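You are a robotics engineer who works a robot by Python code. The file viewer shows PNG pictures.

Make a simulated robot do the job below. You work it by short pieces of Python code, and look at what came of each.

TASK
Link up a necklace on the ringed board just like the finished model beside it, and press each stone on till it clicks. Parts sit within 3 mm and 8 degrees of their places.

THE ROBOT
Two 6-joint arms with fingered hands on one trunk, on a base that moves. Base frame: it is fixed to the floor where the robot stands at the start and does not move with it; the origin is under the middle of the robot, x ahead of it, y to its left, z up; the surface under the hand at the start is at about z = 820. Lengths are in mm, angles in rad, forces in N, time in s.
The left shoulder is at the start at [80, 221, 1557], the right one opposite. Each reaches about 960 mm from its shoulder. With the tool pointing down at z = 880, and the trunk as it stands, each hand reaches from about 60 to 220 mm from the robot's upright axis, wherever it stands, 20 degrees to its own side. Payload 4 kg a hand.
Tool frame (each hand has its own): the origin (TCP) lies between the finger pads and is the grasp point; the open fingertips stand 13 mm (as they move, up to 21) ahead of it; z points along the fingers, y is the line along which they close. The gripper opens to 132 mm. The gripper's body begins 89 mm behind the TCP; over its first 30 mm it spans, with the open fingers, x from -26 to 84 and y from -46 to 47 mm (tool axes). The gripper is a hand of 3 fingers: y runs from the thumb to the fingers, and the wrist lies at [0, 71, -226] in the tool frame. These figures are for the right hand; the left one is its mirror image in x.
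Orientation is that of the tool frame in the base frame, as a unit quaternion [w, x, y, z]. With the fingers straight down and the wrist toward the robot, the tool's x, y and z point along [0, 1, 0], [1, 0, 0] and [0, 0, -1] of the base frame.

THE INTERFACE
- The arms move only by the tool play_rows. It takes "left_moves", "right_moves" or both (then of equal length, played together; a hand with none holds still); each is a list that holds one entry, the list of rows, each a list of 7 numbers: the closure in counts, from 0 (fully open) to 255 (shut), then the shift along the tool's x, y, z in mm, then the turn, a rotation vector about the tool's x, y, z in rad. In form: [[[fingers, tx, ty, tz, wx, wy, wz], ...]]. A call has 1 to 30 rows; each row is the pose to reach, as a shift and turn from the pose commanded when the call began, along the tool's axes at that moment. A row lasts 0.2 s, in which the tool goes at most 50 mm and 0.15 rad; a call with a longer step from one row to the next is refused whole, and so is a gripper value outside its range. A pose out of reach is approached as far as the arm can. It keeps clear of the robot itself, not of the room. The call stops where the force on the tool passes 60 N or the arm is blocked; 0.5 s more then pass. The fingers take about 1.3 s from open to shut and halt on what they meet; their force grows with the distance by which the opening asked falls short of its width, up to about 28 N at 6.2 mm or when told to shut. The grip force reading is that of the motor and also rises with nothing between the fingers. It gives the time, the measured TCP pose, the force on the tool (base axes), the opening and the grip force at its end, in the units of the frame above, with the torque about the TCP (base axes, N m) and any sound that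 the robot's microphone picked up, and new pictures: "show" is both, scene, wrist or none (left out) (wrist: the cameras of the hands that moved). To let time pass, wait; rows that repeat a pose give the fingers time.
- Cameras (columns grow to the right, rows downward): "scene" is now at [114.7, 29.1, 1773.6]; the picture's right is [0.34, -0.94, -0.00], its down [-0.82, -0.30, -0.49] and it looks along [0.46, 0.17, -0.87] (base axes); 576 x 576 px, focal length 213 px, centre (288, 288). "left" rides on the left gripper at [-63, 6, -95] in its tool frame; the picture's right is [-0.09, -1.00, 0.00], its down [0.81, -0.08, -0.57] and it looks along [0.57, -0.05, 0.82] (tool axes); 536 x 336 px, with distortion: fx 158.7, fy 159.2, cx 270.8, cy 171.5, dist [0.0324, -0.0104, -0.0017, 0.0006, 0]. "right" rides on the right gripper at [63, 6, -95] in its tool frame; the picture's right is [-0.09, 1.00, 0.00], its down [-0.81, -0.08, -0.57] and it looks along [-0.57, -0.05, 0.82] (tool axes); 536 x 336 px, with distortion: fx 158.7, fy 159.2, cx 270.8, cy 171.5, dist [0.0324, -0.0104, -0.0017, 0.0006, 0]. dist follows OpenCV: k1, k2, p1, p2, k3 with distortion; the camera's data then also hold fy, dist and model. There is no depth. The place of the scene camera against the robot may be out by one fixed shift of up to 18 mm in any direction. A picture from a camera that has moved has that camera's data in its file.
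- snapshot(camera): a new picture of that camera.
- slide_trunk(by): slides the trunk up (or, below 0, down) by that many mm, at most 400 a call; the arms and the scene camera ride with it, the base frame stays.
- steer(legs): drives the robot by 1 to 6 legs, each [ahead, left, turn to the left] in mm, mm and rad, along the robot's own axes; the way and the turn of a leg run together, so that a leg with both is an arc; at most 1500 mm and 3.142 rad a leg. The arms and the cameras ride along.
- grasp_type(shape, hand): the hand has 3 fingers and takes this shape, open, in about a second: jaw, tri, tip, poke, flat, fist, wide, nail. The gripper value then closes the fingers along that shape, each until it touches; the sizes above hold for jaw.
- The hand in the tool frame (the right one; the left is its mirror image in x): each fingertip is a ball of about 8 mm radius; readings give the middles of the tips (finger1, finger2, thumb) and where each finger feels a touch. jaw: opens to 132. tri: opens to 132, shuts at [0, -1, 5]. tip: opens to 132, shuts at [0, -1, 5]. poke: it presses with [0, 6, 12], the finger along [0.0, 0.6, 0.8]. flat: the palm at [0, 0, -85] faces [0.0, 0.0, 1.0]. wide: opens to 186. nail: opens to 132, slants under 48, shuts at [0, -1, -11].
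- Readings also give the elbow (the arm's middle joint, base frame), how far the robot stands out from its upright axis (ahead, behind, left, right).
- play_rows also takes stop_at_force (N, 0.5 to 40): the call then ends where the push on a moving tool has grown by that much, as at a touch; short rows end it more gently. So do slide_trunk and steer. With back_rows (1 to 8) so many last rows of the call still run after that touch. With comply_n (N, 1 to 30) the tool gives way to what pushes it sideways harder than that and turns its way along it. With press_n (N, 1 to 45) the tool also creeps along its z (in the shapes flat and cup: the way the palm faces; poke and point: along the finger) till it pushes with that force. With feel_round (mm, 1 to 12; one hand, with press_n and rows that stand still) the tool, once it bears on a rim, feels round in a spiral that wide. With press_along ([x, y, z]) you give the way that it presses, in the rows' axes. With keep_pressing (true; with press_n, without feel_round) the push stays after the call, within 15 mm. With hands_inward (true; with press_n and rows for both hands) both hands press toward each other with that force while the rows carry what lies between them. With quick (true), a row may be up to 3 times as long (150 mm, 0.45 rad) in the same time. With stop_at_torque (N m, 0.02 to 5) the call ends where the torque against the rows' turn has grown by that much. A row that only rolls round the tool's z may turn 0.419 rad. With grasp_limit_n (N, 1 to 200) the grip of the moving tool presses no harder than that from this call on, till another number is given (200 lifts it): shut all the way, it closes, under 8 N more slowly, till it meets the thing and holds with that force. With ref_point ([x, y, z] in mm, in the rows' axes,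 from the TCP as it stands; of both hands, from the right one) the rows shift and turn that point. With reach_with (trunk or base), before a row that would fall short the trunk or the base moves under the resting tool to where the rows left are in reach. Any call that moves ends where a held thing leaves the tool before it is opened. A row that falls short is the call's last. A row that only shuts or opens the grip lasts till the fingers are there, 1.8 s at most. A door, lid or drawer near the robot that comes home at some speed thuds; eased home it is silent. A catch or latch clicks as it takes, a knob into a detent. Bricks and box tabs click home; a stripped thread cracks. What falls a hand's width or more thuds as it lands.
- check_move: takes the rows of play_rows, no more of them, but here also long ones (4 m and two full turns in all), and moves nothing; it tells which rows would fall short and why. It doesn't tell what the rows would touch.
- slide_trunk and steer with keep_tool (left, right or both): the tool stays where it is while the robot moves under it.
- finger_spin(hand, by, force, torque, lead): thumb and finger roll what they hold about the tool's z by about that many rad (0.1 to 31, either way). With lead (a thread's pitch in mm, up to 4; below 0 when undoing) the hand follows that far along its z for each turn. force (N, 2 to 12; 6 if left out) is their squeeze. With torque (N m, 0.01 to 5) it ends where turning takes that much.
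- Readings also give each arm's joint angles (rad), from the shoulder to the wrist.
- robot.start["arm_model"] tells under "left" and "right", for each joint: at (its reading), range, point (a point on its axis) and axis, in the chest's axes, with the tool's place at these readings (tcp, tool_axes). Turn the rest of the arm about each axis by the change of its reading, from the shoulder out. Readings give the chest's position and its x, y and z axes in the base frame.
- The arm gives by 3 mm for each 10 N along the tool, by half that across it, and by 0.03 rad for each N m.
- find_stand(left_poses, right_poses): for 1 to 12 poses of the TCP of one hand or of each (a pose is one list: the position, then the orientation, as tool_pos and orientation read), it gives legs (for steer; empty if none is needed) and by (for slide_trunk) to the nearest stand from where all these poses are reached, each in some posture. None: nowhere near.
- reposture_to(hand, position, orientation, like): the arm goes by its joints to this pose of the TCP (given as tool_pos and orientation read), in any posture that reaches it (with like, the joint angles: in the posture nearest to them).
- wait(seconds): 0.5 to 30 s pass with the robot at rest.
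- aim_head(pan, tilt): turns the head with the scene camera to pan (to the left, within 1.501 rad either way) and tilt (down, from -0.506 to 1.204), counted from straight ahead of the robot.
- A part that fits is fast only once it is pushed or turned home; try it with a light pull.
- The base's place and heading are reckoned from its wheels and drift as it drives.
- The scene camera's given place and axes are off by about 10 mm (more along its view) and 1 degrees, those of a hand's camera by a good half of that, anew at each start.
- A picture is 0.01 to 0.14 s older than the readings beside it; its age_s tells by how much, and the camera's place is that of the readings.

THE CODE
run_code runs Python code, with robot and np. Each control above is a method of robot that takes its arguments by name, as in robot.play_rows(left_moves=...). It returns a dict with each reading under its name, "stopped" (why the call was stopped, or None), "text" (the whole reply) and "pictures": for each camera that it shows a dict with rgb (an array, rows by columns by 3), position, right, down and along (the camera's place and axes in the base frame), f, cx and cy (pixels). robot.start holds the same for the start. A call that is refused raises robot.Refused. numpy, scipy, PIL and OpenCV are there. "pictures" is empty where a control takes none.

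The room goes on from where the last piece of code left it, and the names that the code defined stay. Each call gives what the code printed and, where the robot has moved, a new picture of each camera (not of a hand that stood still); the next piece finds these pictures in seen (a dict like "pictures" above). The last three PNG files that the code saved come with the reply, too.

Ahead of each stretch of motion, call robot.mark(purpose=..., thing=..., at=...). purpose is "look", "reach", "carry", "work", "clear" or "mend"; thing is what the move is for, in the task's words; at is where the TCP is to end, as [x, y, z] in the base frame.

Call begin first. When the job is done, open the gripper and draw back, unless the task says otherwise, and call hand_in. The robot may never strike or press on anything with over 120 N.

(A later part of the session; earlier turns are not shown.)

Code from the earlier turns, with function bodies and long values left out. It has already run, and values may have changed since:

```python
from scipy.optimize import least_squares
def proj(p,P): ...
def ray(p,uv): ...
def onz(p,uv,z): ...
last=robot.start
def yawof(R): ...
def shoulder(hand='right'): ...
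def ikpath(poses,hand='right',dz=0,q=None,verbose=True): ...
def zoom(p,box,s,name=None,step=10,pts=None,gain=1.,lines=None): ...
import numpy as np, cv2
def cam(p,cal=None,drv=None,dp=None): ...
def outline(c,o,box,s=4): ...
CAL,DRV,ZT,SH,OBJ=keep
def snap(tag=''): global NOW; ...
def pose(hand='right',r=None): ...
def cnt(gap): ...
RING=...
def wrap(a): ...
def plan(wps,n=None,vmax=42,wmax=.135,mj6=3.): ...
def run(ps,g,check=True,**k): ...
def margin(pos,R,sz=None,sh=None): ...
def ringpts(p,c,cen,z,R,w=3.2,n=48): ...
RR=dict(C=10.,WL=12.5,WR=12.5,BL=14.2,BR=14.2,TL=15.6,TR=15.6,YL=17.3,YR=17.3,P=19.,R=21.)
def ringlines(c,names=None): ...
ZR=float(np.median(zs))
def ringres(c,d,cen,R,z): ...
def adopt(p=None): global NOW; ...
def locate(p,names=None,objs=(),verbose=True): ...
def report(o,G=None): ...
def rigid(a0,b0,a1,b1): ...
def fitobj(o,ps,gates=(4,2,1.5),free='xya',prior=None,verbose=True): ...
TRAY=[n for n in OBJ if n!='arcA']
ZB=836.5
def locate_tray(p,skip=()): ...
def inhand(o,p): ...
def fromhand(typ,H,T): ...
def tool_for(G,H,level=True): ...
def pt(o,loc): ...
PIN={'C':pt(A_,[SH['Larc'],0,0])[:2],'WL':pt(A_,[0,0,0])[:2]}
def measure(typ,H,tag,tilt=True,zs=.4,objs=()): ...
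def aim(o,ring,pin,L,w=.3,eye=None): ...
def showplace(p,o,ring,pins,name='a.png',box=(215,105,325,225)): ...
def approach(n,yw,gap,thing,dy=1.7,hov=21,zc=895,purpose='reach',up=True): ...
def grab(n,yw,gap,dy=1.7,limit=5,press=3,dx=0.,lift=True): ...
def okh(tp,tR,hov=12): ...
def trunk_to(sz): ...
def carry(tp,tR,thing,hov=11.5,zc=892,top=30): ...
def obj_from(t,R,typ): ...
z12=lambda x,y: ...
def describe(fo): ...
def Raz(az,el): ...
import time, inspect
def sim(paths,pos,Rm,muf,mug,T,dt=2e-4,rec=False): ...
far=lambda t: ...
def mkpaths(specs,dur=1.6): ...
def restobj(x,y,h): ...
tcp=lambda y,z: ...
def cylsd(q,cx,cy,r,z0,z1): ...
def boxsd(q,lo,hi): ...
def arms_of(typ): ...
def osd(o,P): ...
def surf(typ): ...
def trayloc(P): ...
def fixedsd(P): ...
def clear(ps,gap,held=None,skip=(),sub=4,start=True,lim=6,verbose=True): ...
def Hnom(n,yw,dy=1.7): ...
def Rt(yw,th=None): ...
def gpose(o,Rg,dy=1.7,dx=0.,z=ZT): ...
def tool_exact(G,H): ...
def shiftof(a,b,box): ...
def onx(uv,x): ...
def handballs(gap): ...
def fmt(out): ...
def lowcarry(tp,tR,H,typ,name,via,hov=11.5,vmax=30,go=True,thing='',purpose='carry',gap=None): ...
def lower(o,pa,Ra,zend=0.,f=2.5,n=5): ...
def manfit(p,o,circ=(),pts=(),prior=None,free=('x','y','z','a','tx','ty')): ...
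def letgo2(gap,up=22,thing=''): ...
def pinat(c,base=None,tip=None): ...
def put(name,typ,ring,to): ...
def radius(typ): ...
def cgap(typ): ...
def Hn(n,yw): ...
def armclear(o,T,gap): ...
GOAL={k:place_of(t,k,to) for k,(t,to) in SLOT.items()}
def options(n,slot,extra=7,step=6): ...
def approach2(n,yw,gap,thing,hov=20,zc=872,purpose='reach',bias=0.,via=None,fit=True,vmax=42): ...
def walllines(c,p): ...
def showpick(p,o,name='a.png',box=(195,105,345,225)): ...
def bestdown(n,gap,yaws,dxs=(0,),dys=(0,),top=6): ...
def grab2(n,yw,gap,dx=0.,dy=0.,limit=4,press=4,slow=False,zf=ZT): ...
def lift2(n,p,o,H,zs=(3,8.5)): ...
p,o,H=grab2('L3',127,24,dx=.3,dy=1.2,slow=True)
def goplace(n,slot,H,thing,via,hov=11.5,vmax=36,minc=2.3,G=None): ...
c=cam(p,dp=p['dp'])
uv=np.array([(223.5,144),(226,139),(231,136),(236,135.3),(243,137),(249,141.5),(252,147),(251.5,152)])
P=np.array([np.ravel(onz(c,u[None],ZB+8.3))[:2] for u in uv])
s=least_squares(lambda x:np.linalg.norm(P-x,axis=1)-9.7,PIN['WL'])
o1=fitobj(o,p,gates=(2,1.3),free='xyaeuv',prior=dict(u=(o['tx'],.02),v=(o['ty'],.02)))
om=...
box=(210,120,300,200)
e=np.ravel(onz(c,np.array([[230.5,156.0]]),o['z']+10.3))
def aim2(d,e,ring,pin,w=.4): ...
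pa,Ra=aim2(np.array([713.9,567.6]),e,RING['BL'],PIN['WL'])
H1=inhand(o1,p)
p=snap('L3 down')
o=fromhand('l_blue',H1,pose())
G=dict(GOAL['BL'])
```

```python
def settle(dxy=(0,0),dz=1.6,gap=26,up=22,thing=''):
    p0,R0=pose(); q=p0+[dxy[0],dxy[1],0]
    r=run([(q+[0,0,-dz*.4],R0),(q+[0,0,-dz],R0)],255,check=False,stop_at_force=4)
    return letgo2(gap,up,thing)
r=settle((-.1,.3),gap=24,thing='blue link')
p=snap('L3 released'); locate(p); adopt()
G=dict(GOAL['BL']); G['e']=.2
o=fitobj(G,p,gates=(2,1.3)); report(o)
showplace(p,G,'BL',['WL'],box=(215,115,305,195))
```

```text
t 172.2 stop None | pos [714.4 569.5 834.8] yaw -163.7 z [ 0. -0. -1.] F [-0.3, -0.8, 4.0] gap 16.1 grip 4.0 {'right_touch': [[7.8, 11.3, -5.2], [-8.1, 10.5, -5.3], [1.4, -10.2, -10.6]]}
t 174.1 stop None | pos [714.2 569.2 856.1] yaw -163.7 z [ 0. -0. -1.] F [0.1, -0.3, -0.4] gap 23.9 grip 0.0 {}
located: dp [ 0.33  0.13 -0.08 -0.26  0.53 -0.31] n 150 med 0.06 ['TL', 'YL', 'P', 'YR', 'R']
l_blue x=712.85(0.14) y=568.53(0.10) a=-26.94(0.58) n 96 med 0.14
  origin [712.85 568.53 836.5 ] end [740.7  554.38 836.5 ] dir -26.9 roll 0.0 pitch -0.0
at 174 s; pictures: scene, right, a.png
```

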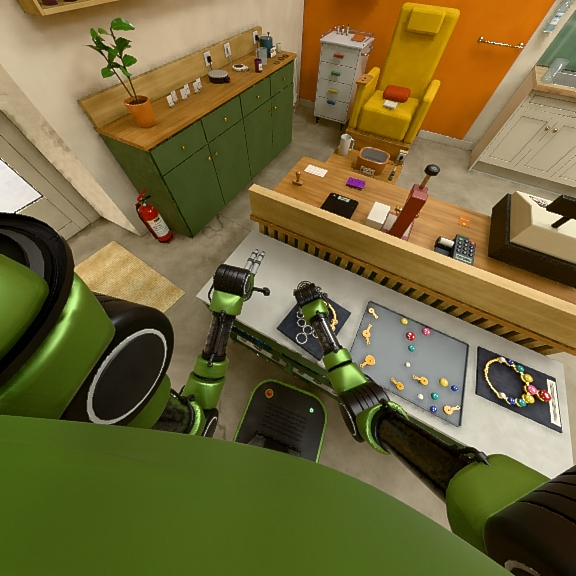

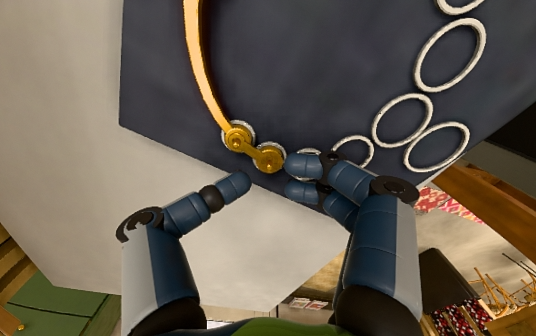

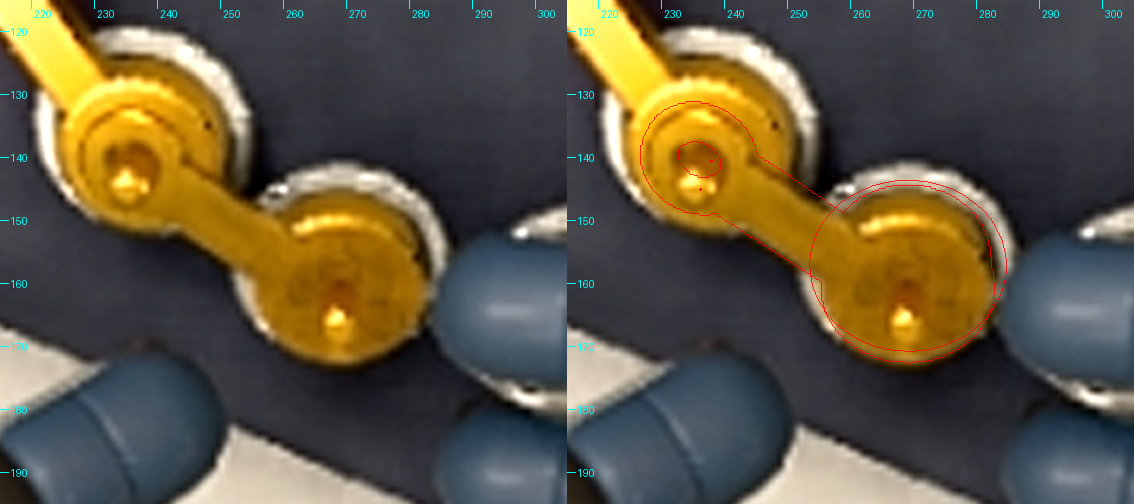

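```python
SH['Lblue']=30.8; PIN['BL']=np.array([712.85,568.45]); PIN['WL']=np.array([740.15,554.8]); put('L3','l_blue','BL','WL')
for yw in (-42,-39,-36,-33,-30,-27,-24):
    H,T=Hn('L1',yw); print(yw,margin(*T,1467),margin(T[0]+[0,0,20],T[1],1467),fmt(clear([T],28,skip=['L1'],start=False,verbose=False)))
dz=shoulder()[2]-1467; H,(g,Rg)=Hn('L1',-35); p0,R0=pose()
via=[((722,535,872),None),((765,400,888),None),(g+[-4,14,dz+25],-33),(g+[0,0,dz+20],-35)]
ps=plan(via,mj6=1.5,wmax=.143); print(len(ps),fmt(clear(ps,28,verbose=False)))
ikpath(ps)
```

```text
-42 (np.float64(9.4), np.float64(134.9), 17) (np.float64(4.6), np.float64(132.7), 29) {'hand-rim': (-1.6, 0.0)}
-39 (np.float64(8.9), np.float64(137.6), 16) (np.float64(3.9), np.float64(135.5), 27) {'hand-rim': (-0.6, 0.0)}
-36 (np.float64(8.5), np.float64(140.4), 14) (np.float64(3.3), np.float64(138.3), 26) {'hand-rim': (0.5, 0.0)}
-33 (np.float64(8.1), np.float64(143.1), 13) (np.float64(2.7), np.float64(141.1), 24) {'hand-rim': (0.5, 0.0)}
-30 (np.float64(7.8), np.float64(145.8), 11) (np.float64(2.3), np.float64(143.9), 23) {'hand-rim': (0.5, 0.0)}
-27 (np.float64(7.6), np.float64(148.5), 10) (np.float64(1.8), np.float64(146.7), 21) {'hand-rim': (0.5, 0.0)}
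-24 (np.float64(7.5), np.float64(151.1), 9) (np.float64(1.5), np.float64(149.5), 20) {'hand-rim': (0.5, 0.0)}
lean up to 20, at the end 0
32 {}
ik err max 0.0 qmin [-0.68  0.19  0.    0.76 -0.7  -1.98 -2.56] qmax [ 0.05  0.6   0.    1.36  0.37 -0.92  0.58] end [ 0.05  0.6   0.    0.76  0.37 -1.96  0.57]
at 174 s; pictures: none, as the robot has not moved
```

```python
H,(g,Rg)=Hn('L1',-32)
via=[((722,535,872),None),((765,400,888),None),(g+[-3,10,dz+23],-30),(g+[0,0,dz+20],-32)]
ps=plan(via,mj6=1.5,wmax=.143); print(len(ps),fmt(clear(ps,28,verbose=False)))
robot.mark(purpose='reach',thing='teal link',at=list(g))
r=run(ps,cnt(28)); r=trunk_to(1467)
p=snap('L1 hover'); locate_tray(p,['L1']); adopt(); print(pose()[0],shoulder())
old=OBJ['L1']; OBJ['L1']=fitobj(old,p); print(old)
showpick(p,OBJ['L1'])
```

```text
lean up to 20, at the end 0
31 {}
ik err max 0.1 qmin [-0.68  0.19  0.    0.74 -0.7  -1.99 -2.56] qmax [ 0.04  0.61  0.    1.36  0.34 -0.92  0.53] end [ 0.04  0.61  0.    0.74  0.34 -1.97  0.53]
t 177.7 stop None | pos [759.9 413.8 888.9] yaw 71.2 z [ 0.07  0.02 -1.  ] F [0.7, 0.3, 0.5] gap 27.7 grip 0.1 {}
t 181.8 stop None | pos [801.9 275.5 872.2] yaw -31.7 z [-0.01  0.   -1.  ] F [-0.6, -1.1, -0.4] gap 27.7 grip 0.0 {}
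t 182.7 stop None | pos [801.5 275.5 842.2] yaw -31.7 z [-0.01  0.   -1.  ] F [0.0, -0.1, -0.3] gap 27.7 grip 0.1 {}
located: dp [-0.12 -0.24  0.6   1.97 -0.11  0.19] n 260 med 0.13 []
[801.56 275.66 842.31] [ 286.51  275.09 1467.4 ]
l_teal x=801.49(0.13) y=274.26(0.13) a=-137.49(0.36) n 156 med 0.24
{'typ': 'l_teal', 'x': np.float64(801.877042880726), 'y': np.float64(274.4116116243861), 'a': np.float64(-2.3982084393714436), 'z': 'T'}
at 183 s; pictures: scene, right, left, a.png
```

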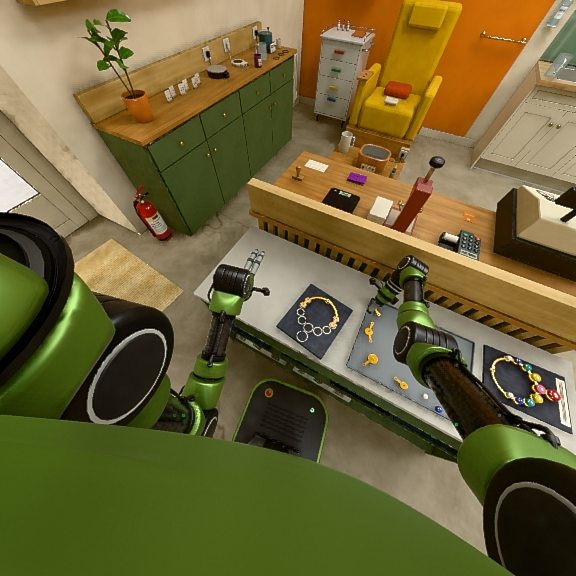

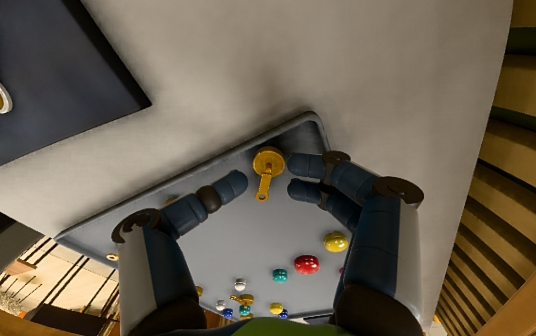

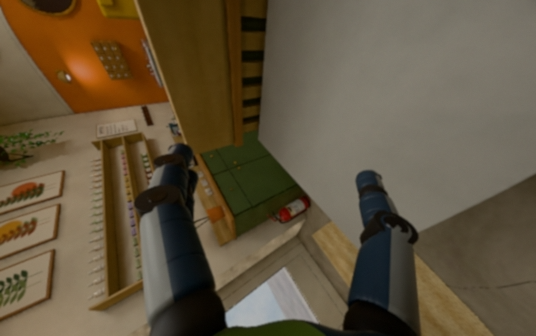

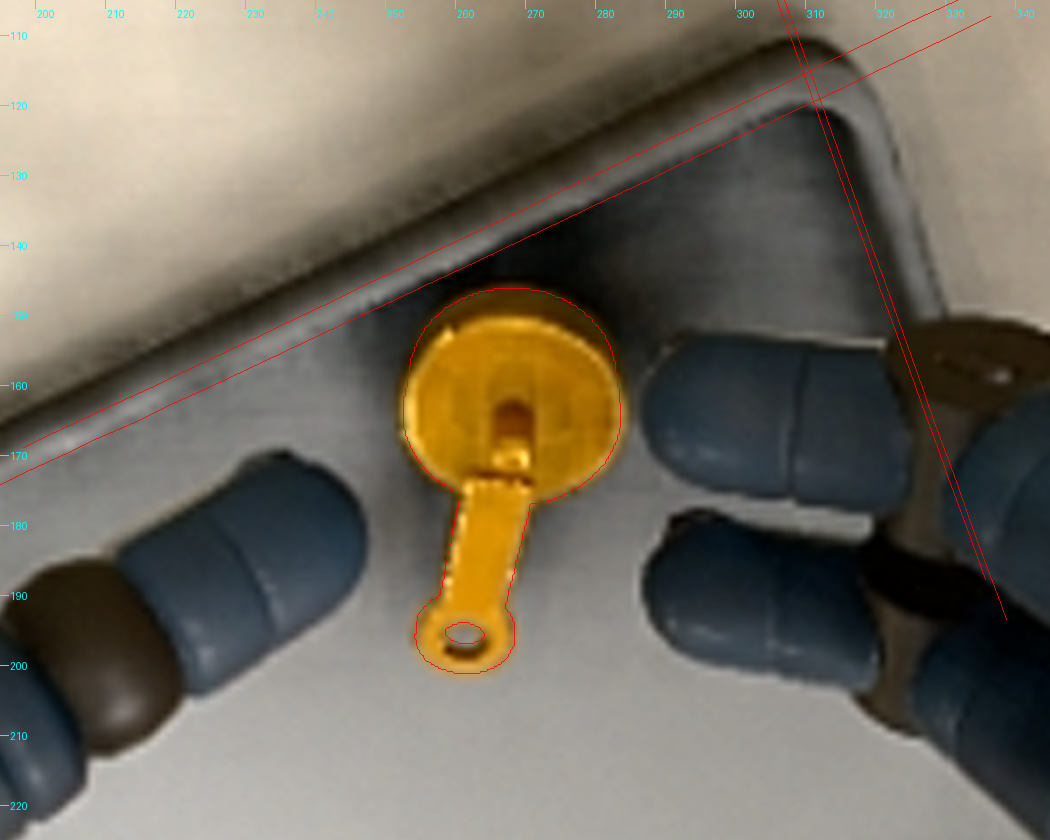

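```python
out=bestdown('L1',27.7,(-34,-32,-30),(0,),(0,.5,1),top=3)
p,o,H=grab2('L1',-31,28,dy=.3,slow=True)
if H is not None and last['right_grasp_force']>2.5: p2=lift2('L1',p,o,H)
```

```text
(0.8, -34, 0, 0, [3.1, 3.1, 2.7], {'rim': 0.8})
(0.7, -32, 0, 0, [3.1, 3.1, 2.7], {'rim': 0.7})
(0.7, -30, 0, 0, [3.1, 3.1, 2.7], {'rim': 0.7})
t 184.2 stop None | pos [800.3 274.7 824.9] yaw -31.3 z [ 0.01  0.   -1.  ] F [-0.3, 0.1, 2.8] gap 27.8 grip 0.1 {'right_touch': [[12.7, 44.6, -10.4], None, None]}
t 185.7 stop None | pos [799.3 275.2 823. ] yaw -31.3 z [ 0. -0. -1.] F [0.0, 0.0, 3.0] gap 19.6 grip 4.2 {'right_touch': [[6.9, 13.2, -9.3], [-7.0, 11.9, -8.5], [-0.8, -13.5, -6.3]]}
[[11.4, 17.9, -11.1], [-12.2, 18.1, -10.6], [-0.2, -17.4, -13.6]]
located: dp [ 0.08 -0.06 -0.1   0.73  0.46  0.12] n 191 med 0.15 []
[799.62 275.05 822.85]
l_teal x=800.83(0.13) y=274.08(0.11) a=-136.17(0.34) n 147 med 0.25
in hand [-0.2   1.55 -2.65] arm -165.1
t 186.6 stop None | pos [799.9 274.7 830.6] yaw -31.3 z [ 0.  0. -1.] F [0.3, -0.1, -0.5] gap 19.3 grip 4.4 {'right_touch': [[7.0, 13.3, -9.5], [-6.7, 12.0, -7.8], [-0.6, -10.9, -10.4]]}
located: dp [-0.68 -0.19  0.16  1.64  0.88  1.41] n 242 med 0.14 []
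shift in hand (px) [-0.22 -0.59]
at 187 s; pictures: scene, right, a.png
```

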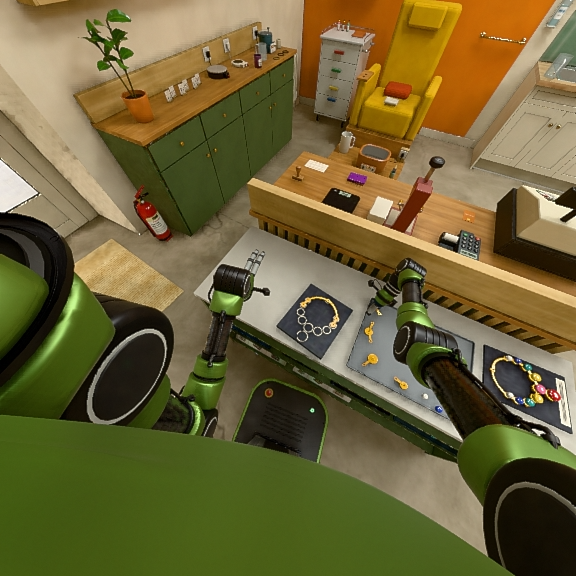

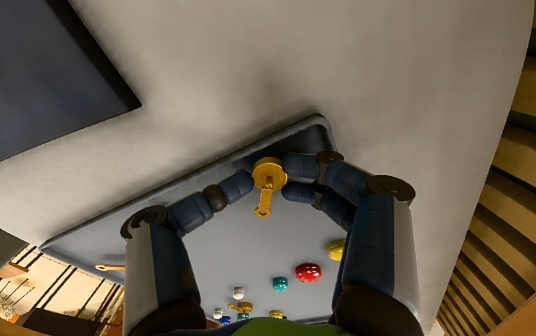

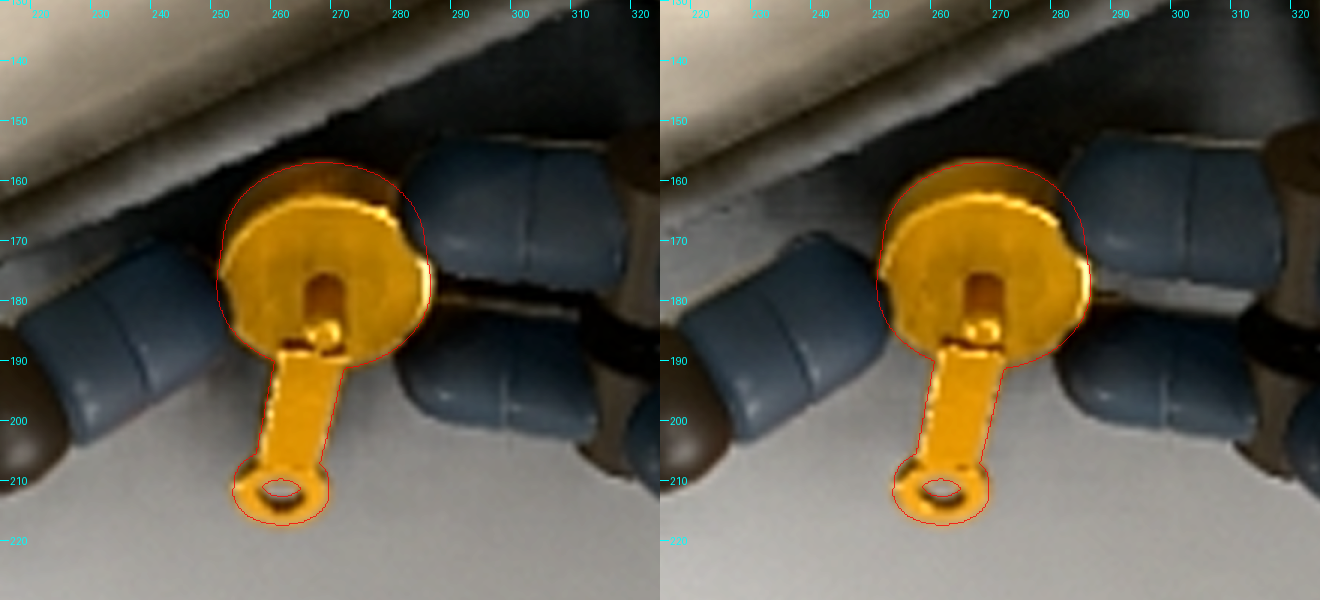

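```python
def creep(p2,t=1.5):
    time.sleep(t); p3=dict(robot.snapshot(camera='right')['pictures']['right']); s=shiftof(p2,p3,(252,157,286,192)); print('creep px',s); return np.abs(s).max()
if creep(p2)<.15:
    H=(H[0]+[0,-.1,.4],H[1])
    p,o=goplace('L1','TL',H,'teal link',[((795,282,846),-28),((735,370,860),None),((690,490,860),None),((-1,-14,20),'e')])
    showplace(p,o,'TL',['BL'],box=(215,125,325,235))
```

```text
creep px [ 0.01 -0.02]
lean up to 23, at the end 0
23 rows {'hand-arcB': (3.6, 13.2), 'held-arcB': (4.9, 12.8), 'held-L3': (2.9, 23.0)} to [679.17 567.32 834.25] 103.8414733322312
ik err max 0.1 qmin [-0.8   0.11  0.    0.89 -0.62 -1.97 -1.13] qmax [ 0.03  0.52  0.    1.56  0.32 -1.84  0.49] end [-0.8   0.4   0.    1.1  -0.61 -1.84 -1.1 ]
t 192.4 stop None | pos [677.8 567.8 847.9] yaw 103.8 z [-0.  0. -1.] F [1.3, -0.2, 0.0] gap 19.2 grip 3.7 {'right_touch': [[6.9, 13.4, -7.5], [-7.7, 11.7, -7.7], [0.2, -11.4, -10.0]]}
located: dp [ 0.21 -0.91 -0.29  0.16 -0.04  0.32] n 162 med 0.06 ['YL', 'P', 'YR', 'TR', 'R']
  origin [677.33 568.68 848.76] end [710.9  568.05 848.79] dir -1.1 roll -0.1 pitch 0.0
at 192 s; pictures: scene, right, a.png
```

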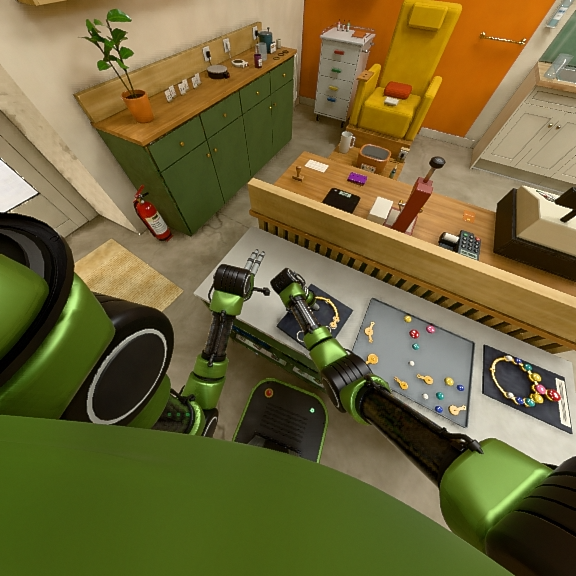

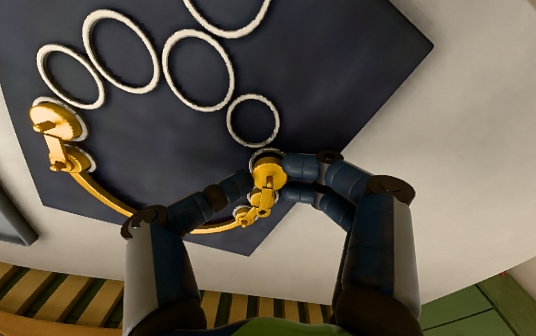

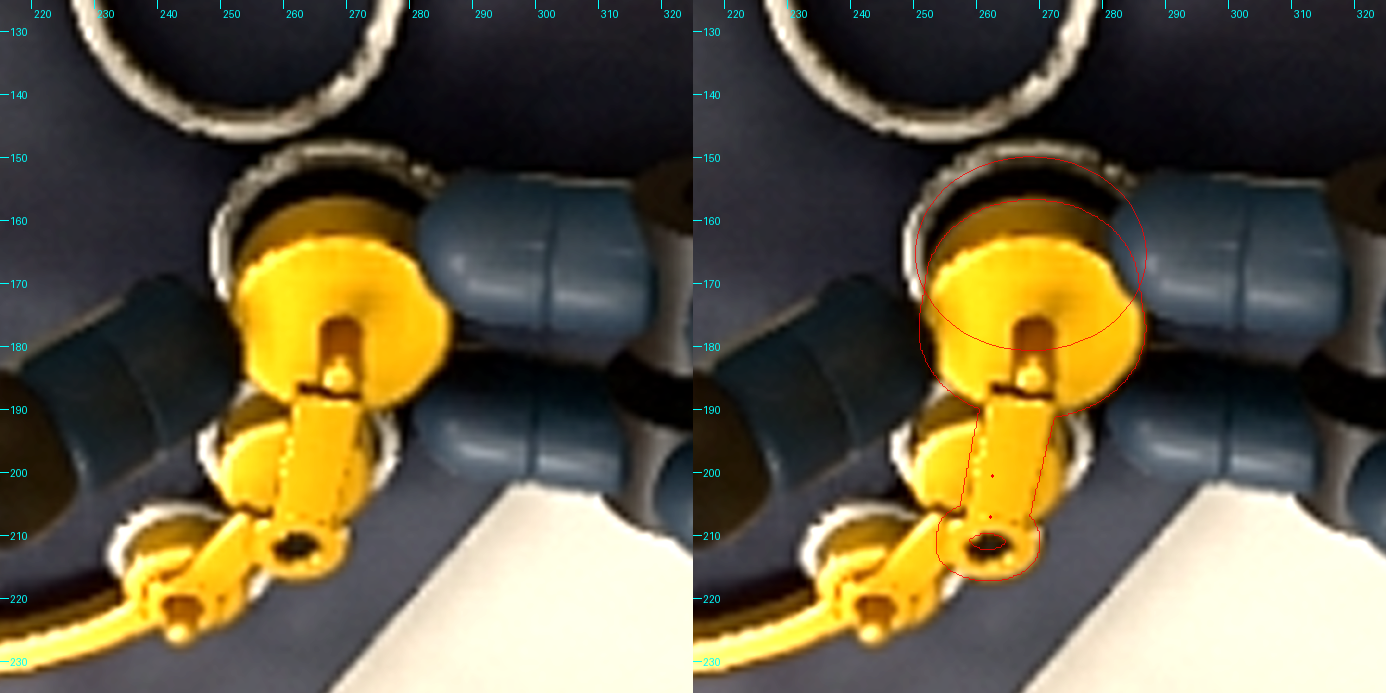

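```python
def refine(p,o,zs=.5):
    o=dict(o); o1=fitobj(o,p,gates=(1.6,1.2),free='xyaze',prior=dict(z=(o['z'],zs),x=(o['x'],.35),y=(o['y'],.35),a=(o['a'],.02),e=(.2,.25))); report(o1); return o1
o1=refine(p,o)
pa,Ra=aim2(pt(o1,[0,0,0]),pt(o1,[33.6,0,9.7]),RING['TL'],PIN['BL']); H1=inhand(o1,p)
r=lower(o1,pa,Ra)
p=snap('L1 down'); locate(p); adopt(); o=fromhand('l_teal',H1,pose()); report(o)
showplace(p,GOAL['TL'],'TL',['BL'],box=(225,140,310,230))
```

```text
l_teal x=677.11(0.24) y=568.52(0.11) a=-0.91(0.36) z=848.63(0.28) e=0.22(0.11) n 98 med 0.16
  origin [677.11 568.52 848.63] end [710.68 567.99 848.66] dir -0.9 roll -0.1 pitch 0.0
  disc off [-1.91 -0.26] eye off [-2.15 -0.44] -> after [ 0.1 -0. ] [-0.15  0.  ] turn 0.3
t 194.2 stop stopped in row 5 (right hand): the force on the tool changed by as much as was asked; the commanded pose now lies on the row's line, as far along as the tool got | pos [680.5 566.3 836.7] yaw 104.4 z [-0. -0. -1.] F [-1.4, 0.6, -0.4] gap 19.2 grip 4.2 {'right_touch': [[8.3, 12.5, -7.2], [-6.6, 11.1, -6.8], [-0.5, -10.7, -10.0]]}
  >> ["stopped in row 5 (right hand): the force on the tool changed by as much as was asked; the commanded pose now lies on the row's line, as far along as the tool got"]
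located: dp [ 0.77 -0.57  0.02 -0.48  0.35  0.55] n 156 med 0.08 ['YL', 'P', 'YR', 'TR', 'R']
  origin [680.25 568.31 838.48] end [713.83 568.09 838.52] dir -0.4 roll -0.1 pitch 0.1
at 194 s; pictures: scene, right, a.png
```

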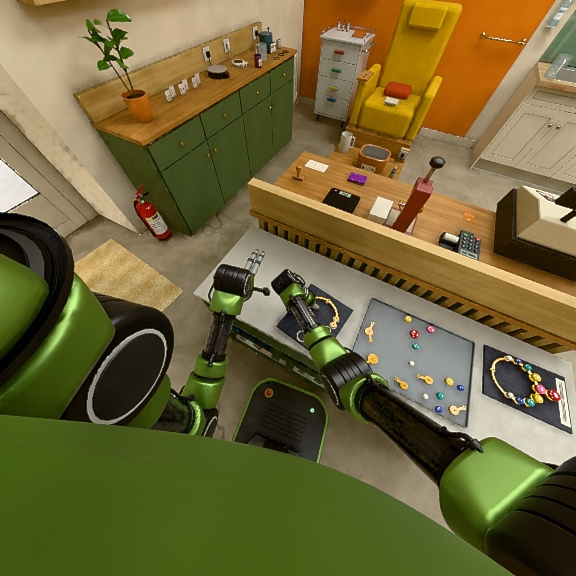

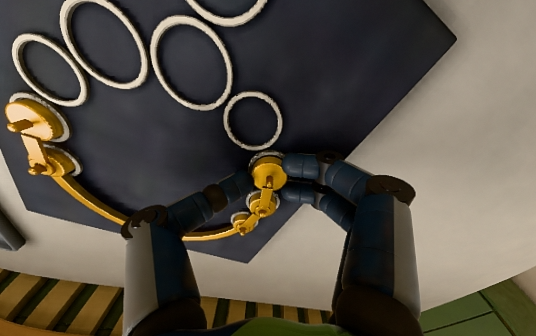

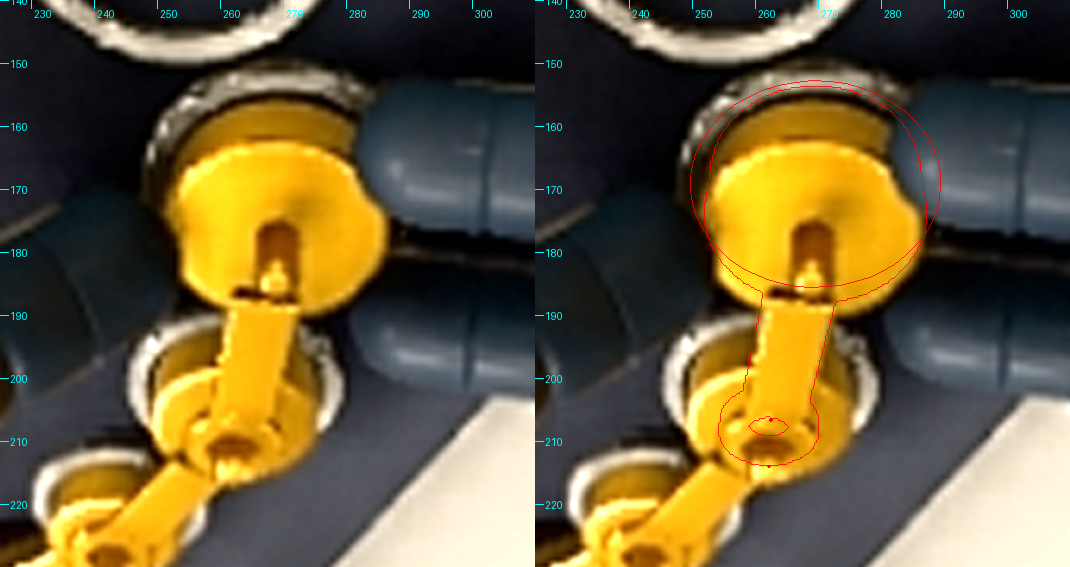

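```python
p0,R0=pose(); q=p0+[-1.1,.4,0]
r=run([(q+[0,0,.3],R0),(q+[0,0,-1.2],R0),(q+[0,0,-2.8],R0)],255,check=False,stop_at_force=3.5)
p=snap('L1 down2'); locate(p); adopt(); o=fromhand('l_teal',H1,pose()); report(o)
showplace(p,GOAL['TL'],'TL',['BL'],box=(225,140,310,230))
```

```text
t 195.5 stop stopped in row 3 (right hand): the force on the tool changed by as much as was asked; the commanded pose now lies on the row's line, as far along as the tool got | pos [679.9 566.5 835.2] yaw 104.4 z [-0. -0. -1.] F [-0.5, 0.0, 0.5] gap 19.3 grip 4.1 {'right_touch': [[7.6, 12.8, -5.6], [-7.0, 12.5, -6.4], [0.7, -11.5, -9.5]]}
  >> ["stopped in row 3 (right hand): the force on the tool changed by as much as was asked; the commanded pose now lies on the row's line, as far along as the tool got"]
located: dp [ 0.54  0.35 -0.06 -0.68  0.28  0.79] n 158 med 0.06 ['YL', 'P', 'YR', 'TR', 'R']
  origin [679.6  568.37 837.91] end [713.17 568.14 837.86] dir -0.4 roll -0.2 pitch -0.1
at 196 s; pictures: scene, a.png
```

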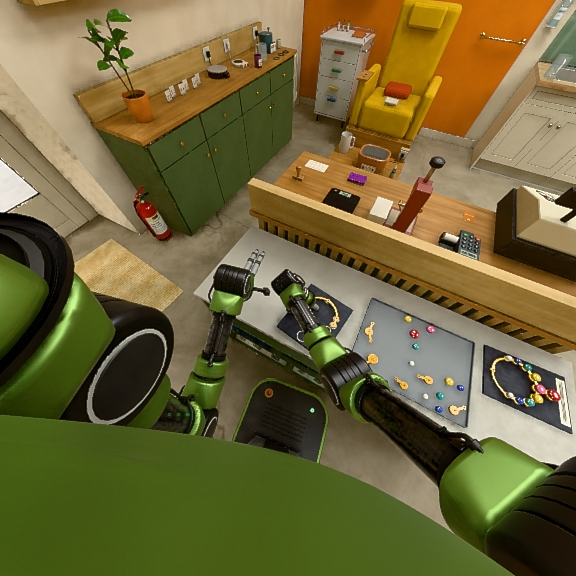

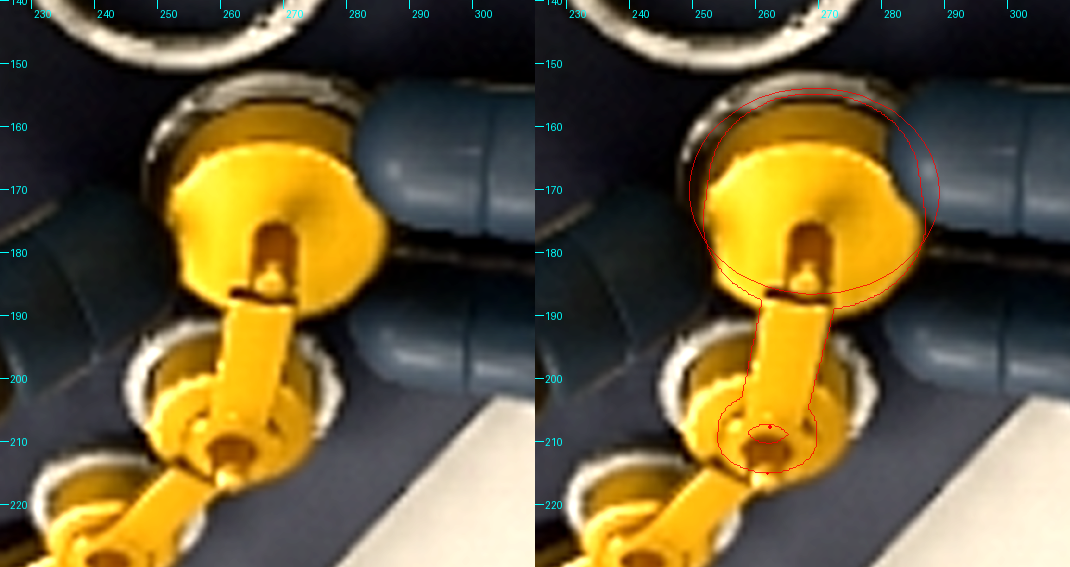

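```python
r=letgo2(29,thing='teal link')
p=snap('L1 released'); locate(p); adopt()
G=dict(GOAL['TL']); G['e']=.2
o=fitobj(G,p,gates=(2,1.3)); report(o)
showplace(p,G,'TL',['BL'],box=(220,125,310,220))
```

```text
t 197.5 stop None | pos [679.3 566.4 857.3] yaw 104.4 z [-0. -0. -1.] F [0.6, 0.4, -0.8] gap 28.6 grip 0.1 {}
located: dp [-0.21  0.    0.26 -0.3  -0.19  0.86] n 170 med 0.07 ['YL', 'P', 'YR', 'TR', 'R']
l_teal x=678.52(0.15) y=568.45(0.10) a=0.03(0.84) n 96 med 0.19
  origin [678.52 568.45 836.5 ] end [712.09 568.47 836.5 ] dir 0.0 roll 0.0 pitch 0.0
at 198 s; pictures: scene, right, a.png
```

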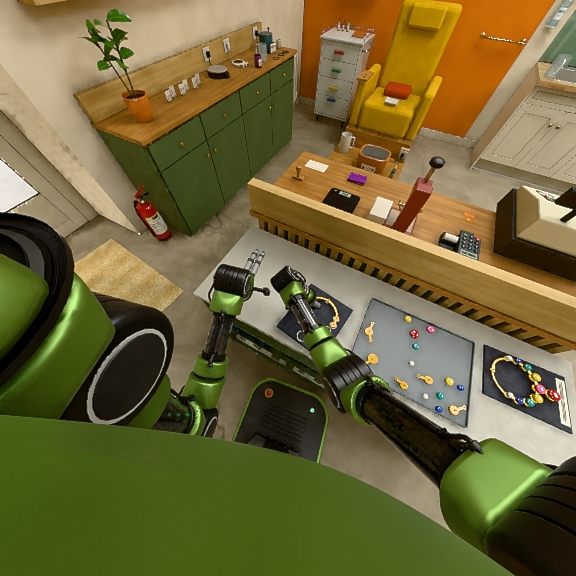

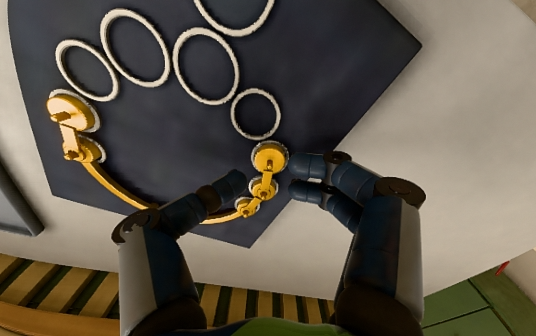

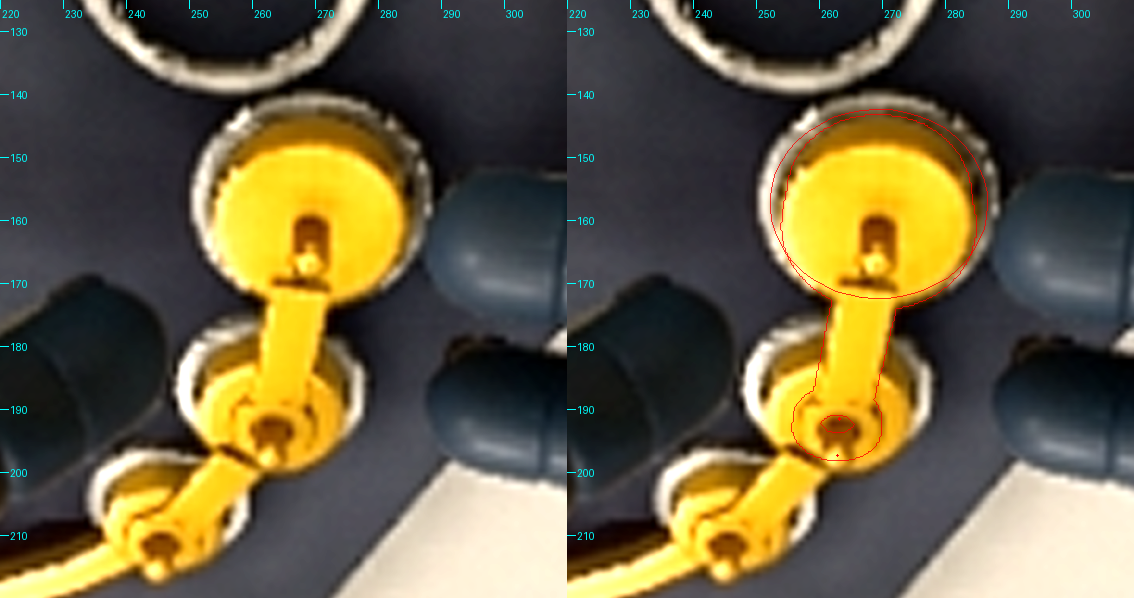

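```python
PIN['TL']=np.array([678.7,568.5]); put('L1','l_teal','TL','BL')
H,T=Hn('L4',4); print(margin(*T,1578),fmt(clear([T],33,skip=['L4'],start=False,verbose=False))); tp,tR=tool_for(GOAL['YL'],H); print(yawof(tR),margin(tp,tR,1578),fmt(clear([(tp,tR)],32,start=False,verbose=False)))
H,T=Hn('L4',9); tp,tR=tool_for(GOAL['YL'],H); print(yawof(tR),margin(tp,tR,1578),fmt(clear([(tp,tR)],32,start=False,verbose=False)),armclear(OBJ['L4'],T,24))
robot.mark(purpose='reach',thing='yellow link',at=list(T[0]))
r=trunk_to(1578); g=T[0]
p=approach2('L4',8,34,'yellow link',via=[((630,300,925),None),(g+[3,22,38],10),(g+[0,0,20],8)])
showpick(p,OBJ['L4'])
```

```text
(np.float64(15.0), np.float64(138.8), 46) {}
-57.525058412507306 (np.float64(40.9), np.float64(100.2), 35) {'hand-board': (0.0, 0.0), 'hand-rings': (-0.2, 0.0)}
-52.525058412507306 (np.float64(38.4), np.float64(104.2), 31) {'hand-board': (0.0, 0.0), 'hand-rings': (1.5, 0.0)} 4.037365813830418
t 199.6 stop None | pos [680.8 567.3 967.9] yaw 104.4 z [-0. -0. -1.] F [0.2, -0.4, -0.3] gap 28.6 grip 0.1 {}
lean up to 6, at the end 0
15 rows {}
ik err max 0.0 qmin [-0.76 -0.05  0.    1.06 -0.61 -1.97 -1.11] qmax [ 0.54  0.35  0.    1.58 -0.43 -1.79 -0.67] end [ 0.54  0.18  0.    1.06 -0.44 -1.79 -0.67]
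t 203.7 stop None | pos [572.3  46.8 841.3] yaw 7.9 z [ 0.  0. -1.] F [0.6, -0.5, -0.2] gap 33.9 grip 0.2 {}
located: dp [ 0.26 -0.03  0.35  0.38 -0.27  1.81] n 388 med 0.08 []
[573.71  46.91 842.17]
l_yellow x=575.69(0.10) y=45.98(0.08) a=87.55(0.21) n 200 med 0.15
  moved by 0.1
at 204 s; pictures: scene, right, left, a.png
```

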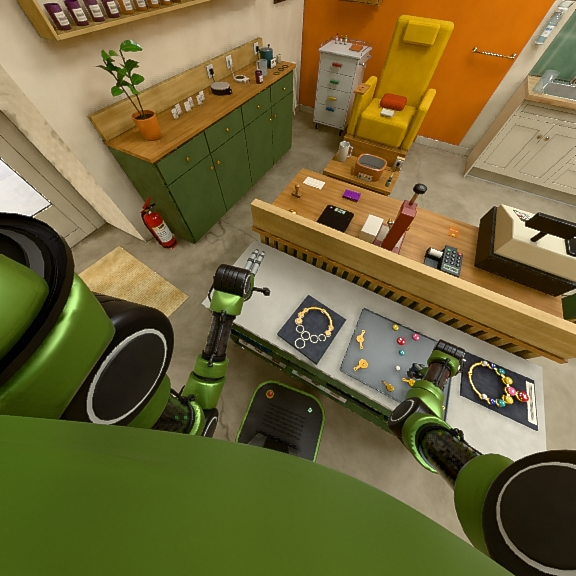

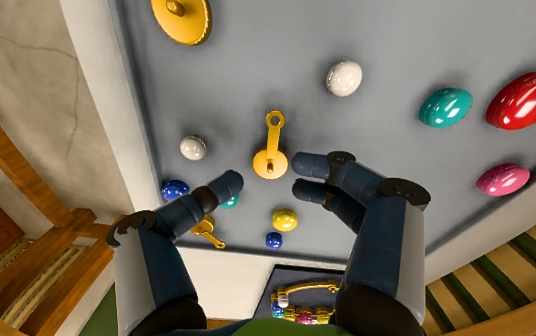

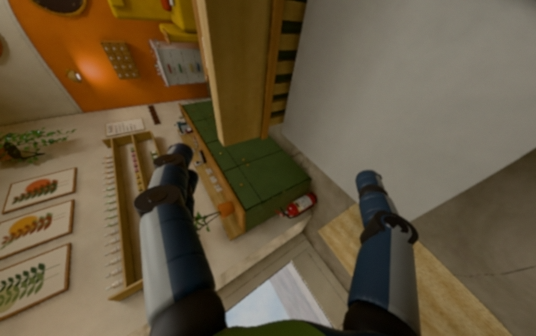

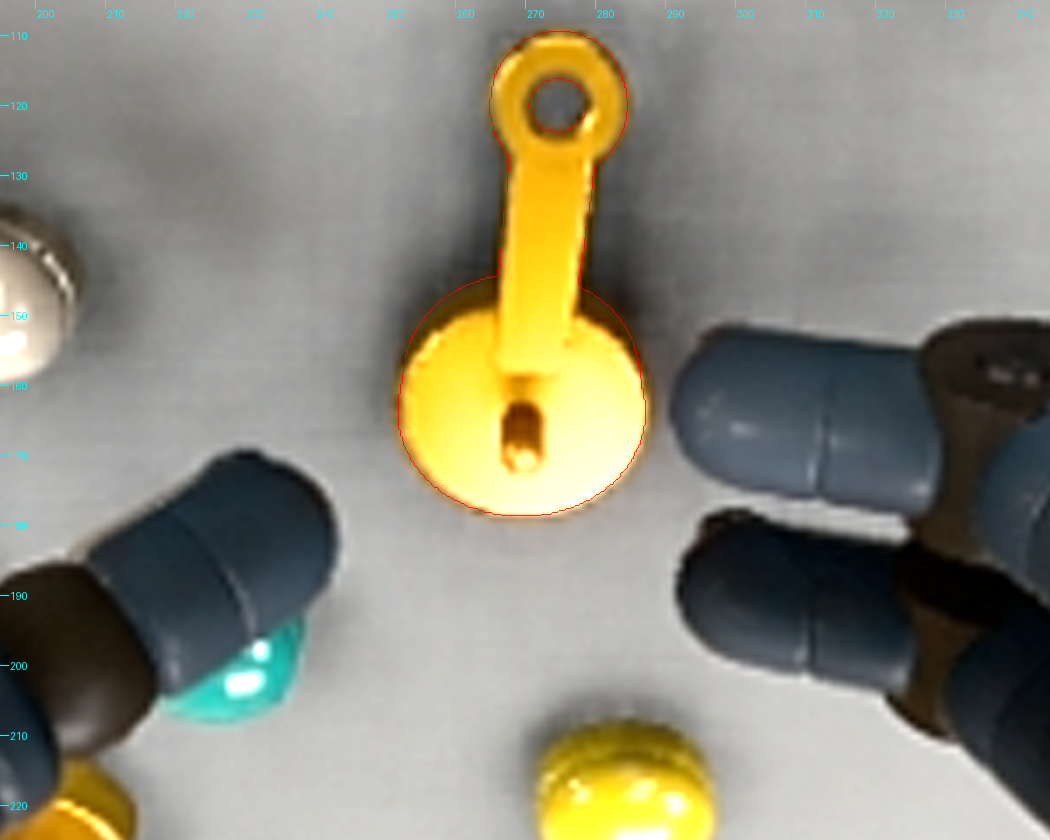

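```python
p,o,H=grab2('L4',8,33)
if H is not None and last['right_grasp_force']>2.5: p2=lift2('L4',p,o,H); creep(p2)
```

```text
t 205.7 stop None | pos [573.8  45.5 823.9] yaw 8.3 z [-0. -0. -1.] F [-0.1, 0.6, 0.5] gap 33.2 grip 0.1 {}
t 207.5 stop None | pos [573.8  44.3 823.9] yaw 8.3 z [-0. -0. -1.] F [-1.2, -0.1, 3.4] gap 22.9 grip 4.6 {'right_touch': [[9.4, 13.3, -10.3], [-7.2, 13.5, -9.7], [-0.1, -16.8, -6.3]]}
[[10.8, 18.6, -10.4], [-10.9, 19.2, -10.4], [0.7, -21.2, -12.3]]
located: dp [ 0.41  0.72 -0.26  0.34 -0.57  1.35] n 355 med 0.12 []
[573.82  46.18 822.96]
l_yellow x=574.17(0.12) y=45.95(0.07) a=86.64(0.22) n 194 med 0.25
in hand [-0.27  0.3  -2.55] arm 11.6
t 208.7 stop None | pos [573.7  45.2 830.9] yaw 8.3 z [-0. -0. -1.] F [-1.1, 0.3, 0.0] gap 22.6 grip 4.3 {'right_touch': [[9.0, 12.4, -8.7], [-6.5, 12.4, -8.5], [0.5, -13.6, -9.9]]}
located: dp [-0.66  0.93 -0.2  -0.16 -0.55  1.09] n 370 med 0.10 []
shift in hand (px) [-0.14 -0.11]
creep px [0.01 0.04]
at 209 s; pictures: scene, right, a.png
```

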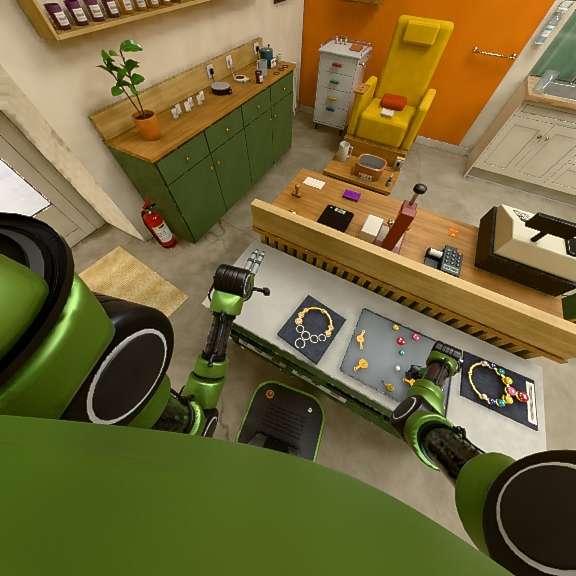

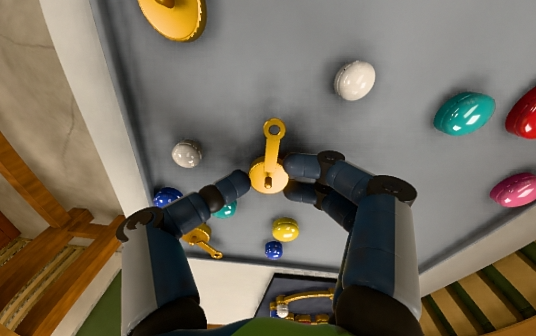

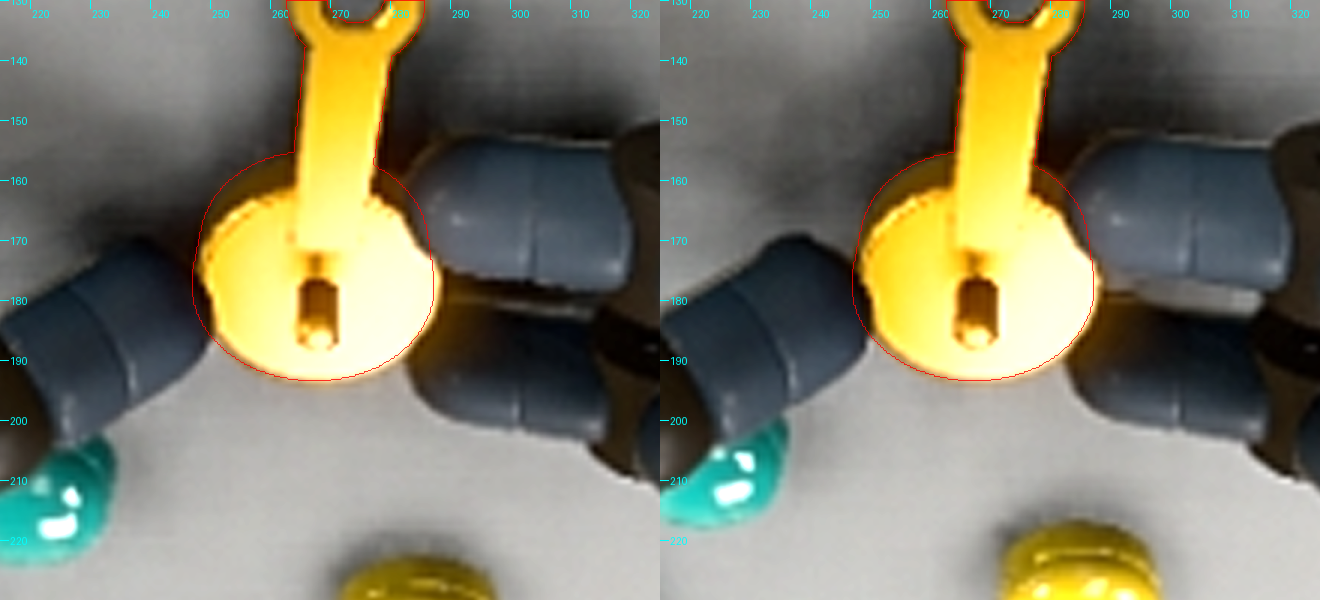

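```python
p,o=goplace('L4','YL',H,'yellow link',[((576,62,846),None),((600,250,852),None),((626,470,856),None),((-3,-12,19),'e')])
o1=refine(p,o)
showplace(p,o1,'YL',['TL'],box=(215,95,325,205))
```

```text
lean up to 3, at the end 0
16 rows {'held-L1': (2.8, 16.0)} to [646.08 552.87 833.95] -52.05671865791394
ik err max 0.0 qmin [-0.53  0.03  0.    0.86 -0.41 -1.96 -0.62] qmax [ 0.51  0.32  0.    1.29  0.7  -1.38  1.22] end [-0.53  0.32  0.    0.86  0.7  -1.38  1.21]
t 213.3 stop None | pos [645.5 551.1 846.8] yaw -52.1 z [ 0.  0. -1.] F [-0.4, 0.0, -0.5] gap 22.2 grip 3.7 {'right_touch': [[9.3, 13.5, -10.0], [-7.1, 13.3, -11.2], [-0.8, -13.9, -9.3]]}
located: dp [ 0.33  0.55 -0.32 -0.52  0.29  0.19] n 88 med 0.07 ['P', 'YR', 'TR', 'R']
  origin [646.91 551.51 849.38] end [679.89 567.8  849.49] dir 26.3 roll -0.2 pitch 0.2
l_yellow x=646.96(0.24) y=551.24(0.16) a=27.00(0.35) z=849.69(0.36) e=0.12(0.12) n 117 med 0.31
  origin [646.96 551.24 849.69] end [679.74 567.94 849.8 ] dir 27.0 roll -0.2 pitch 0.2
at 213 s; pictures: scene, right, a.png
```

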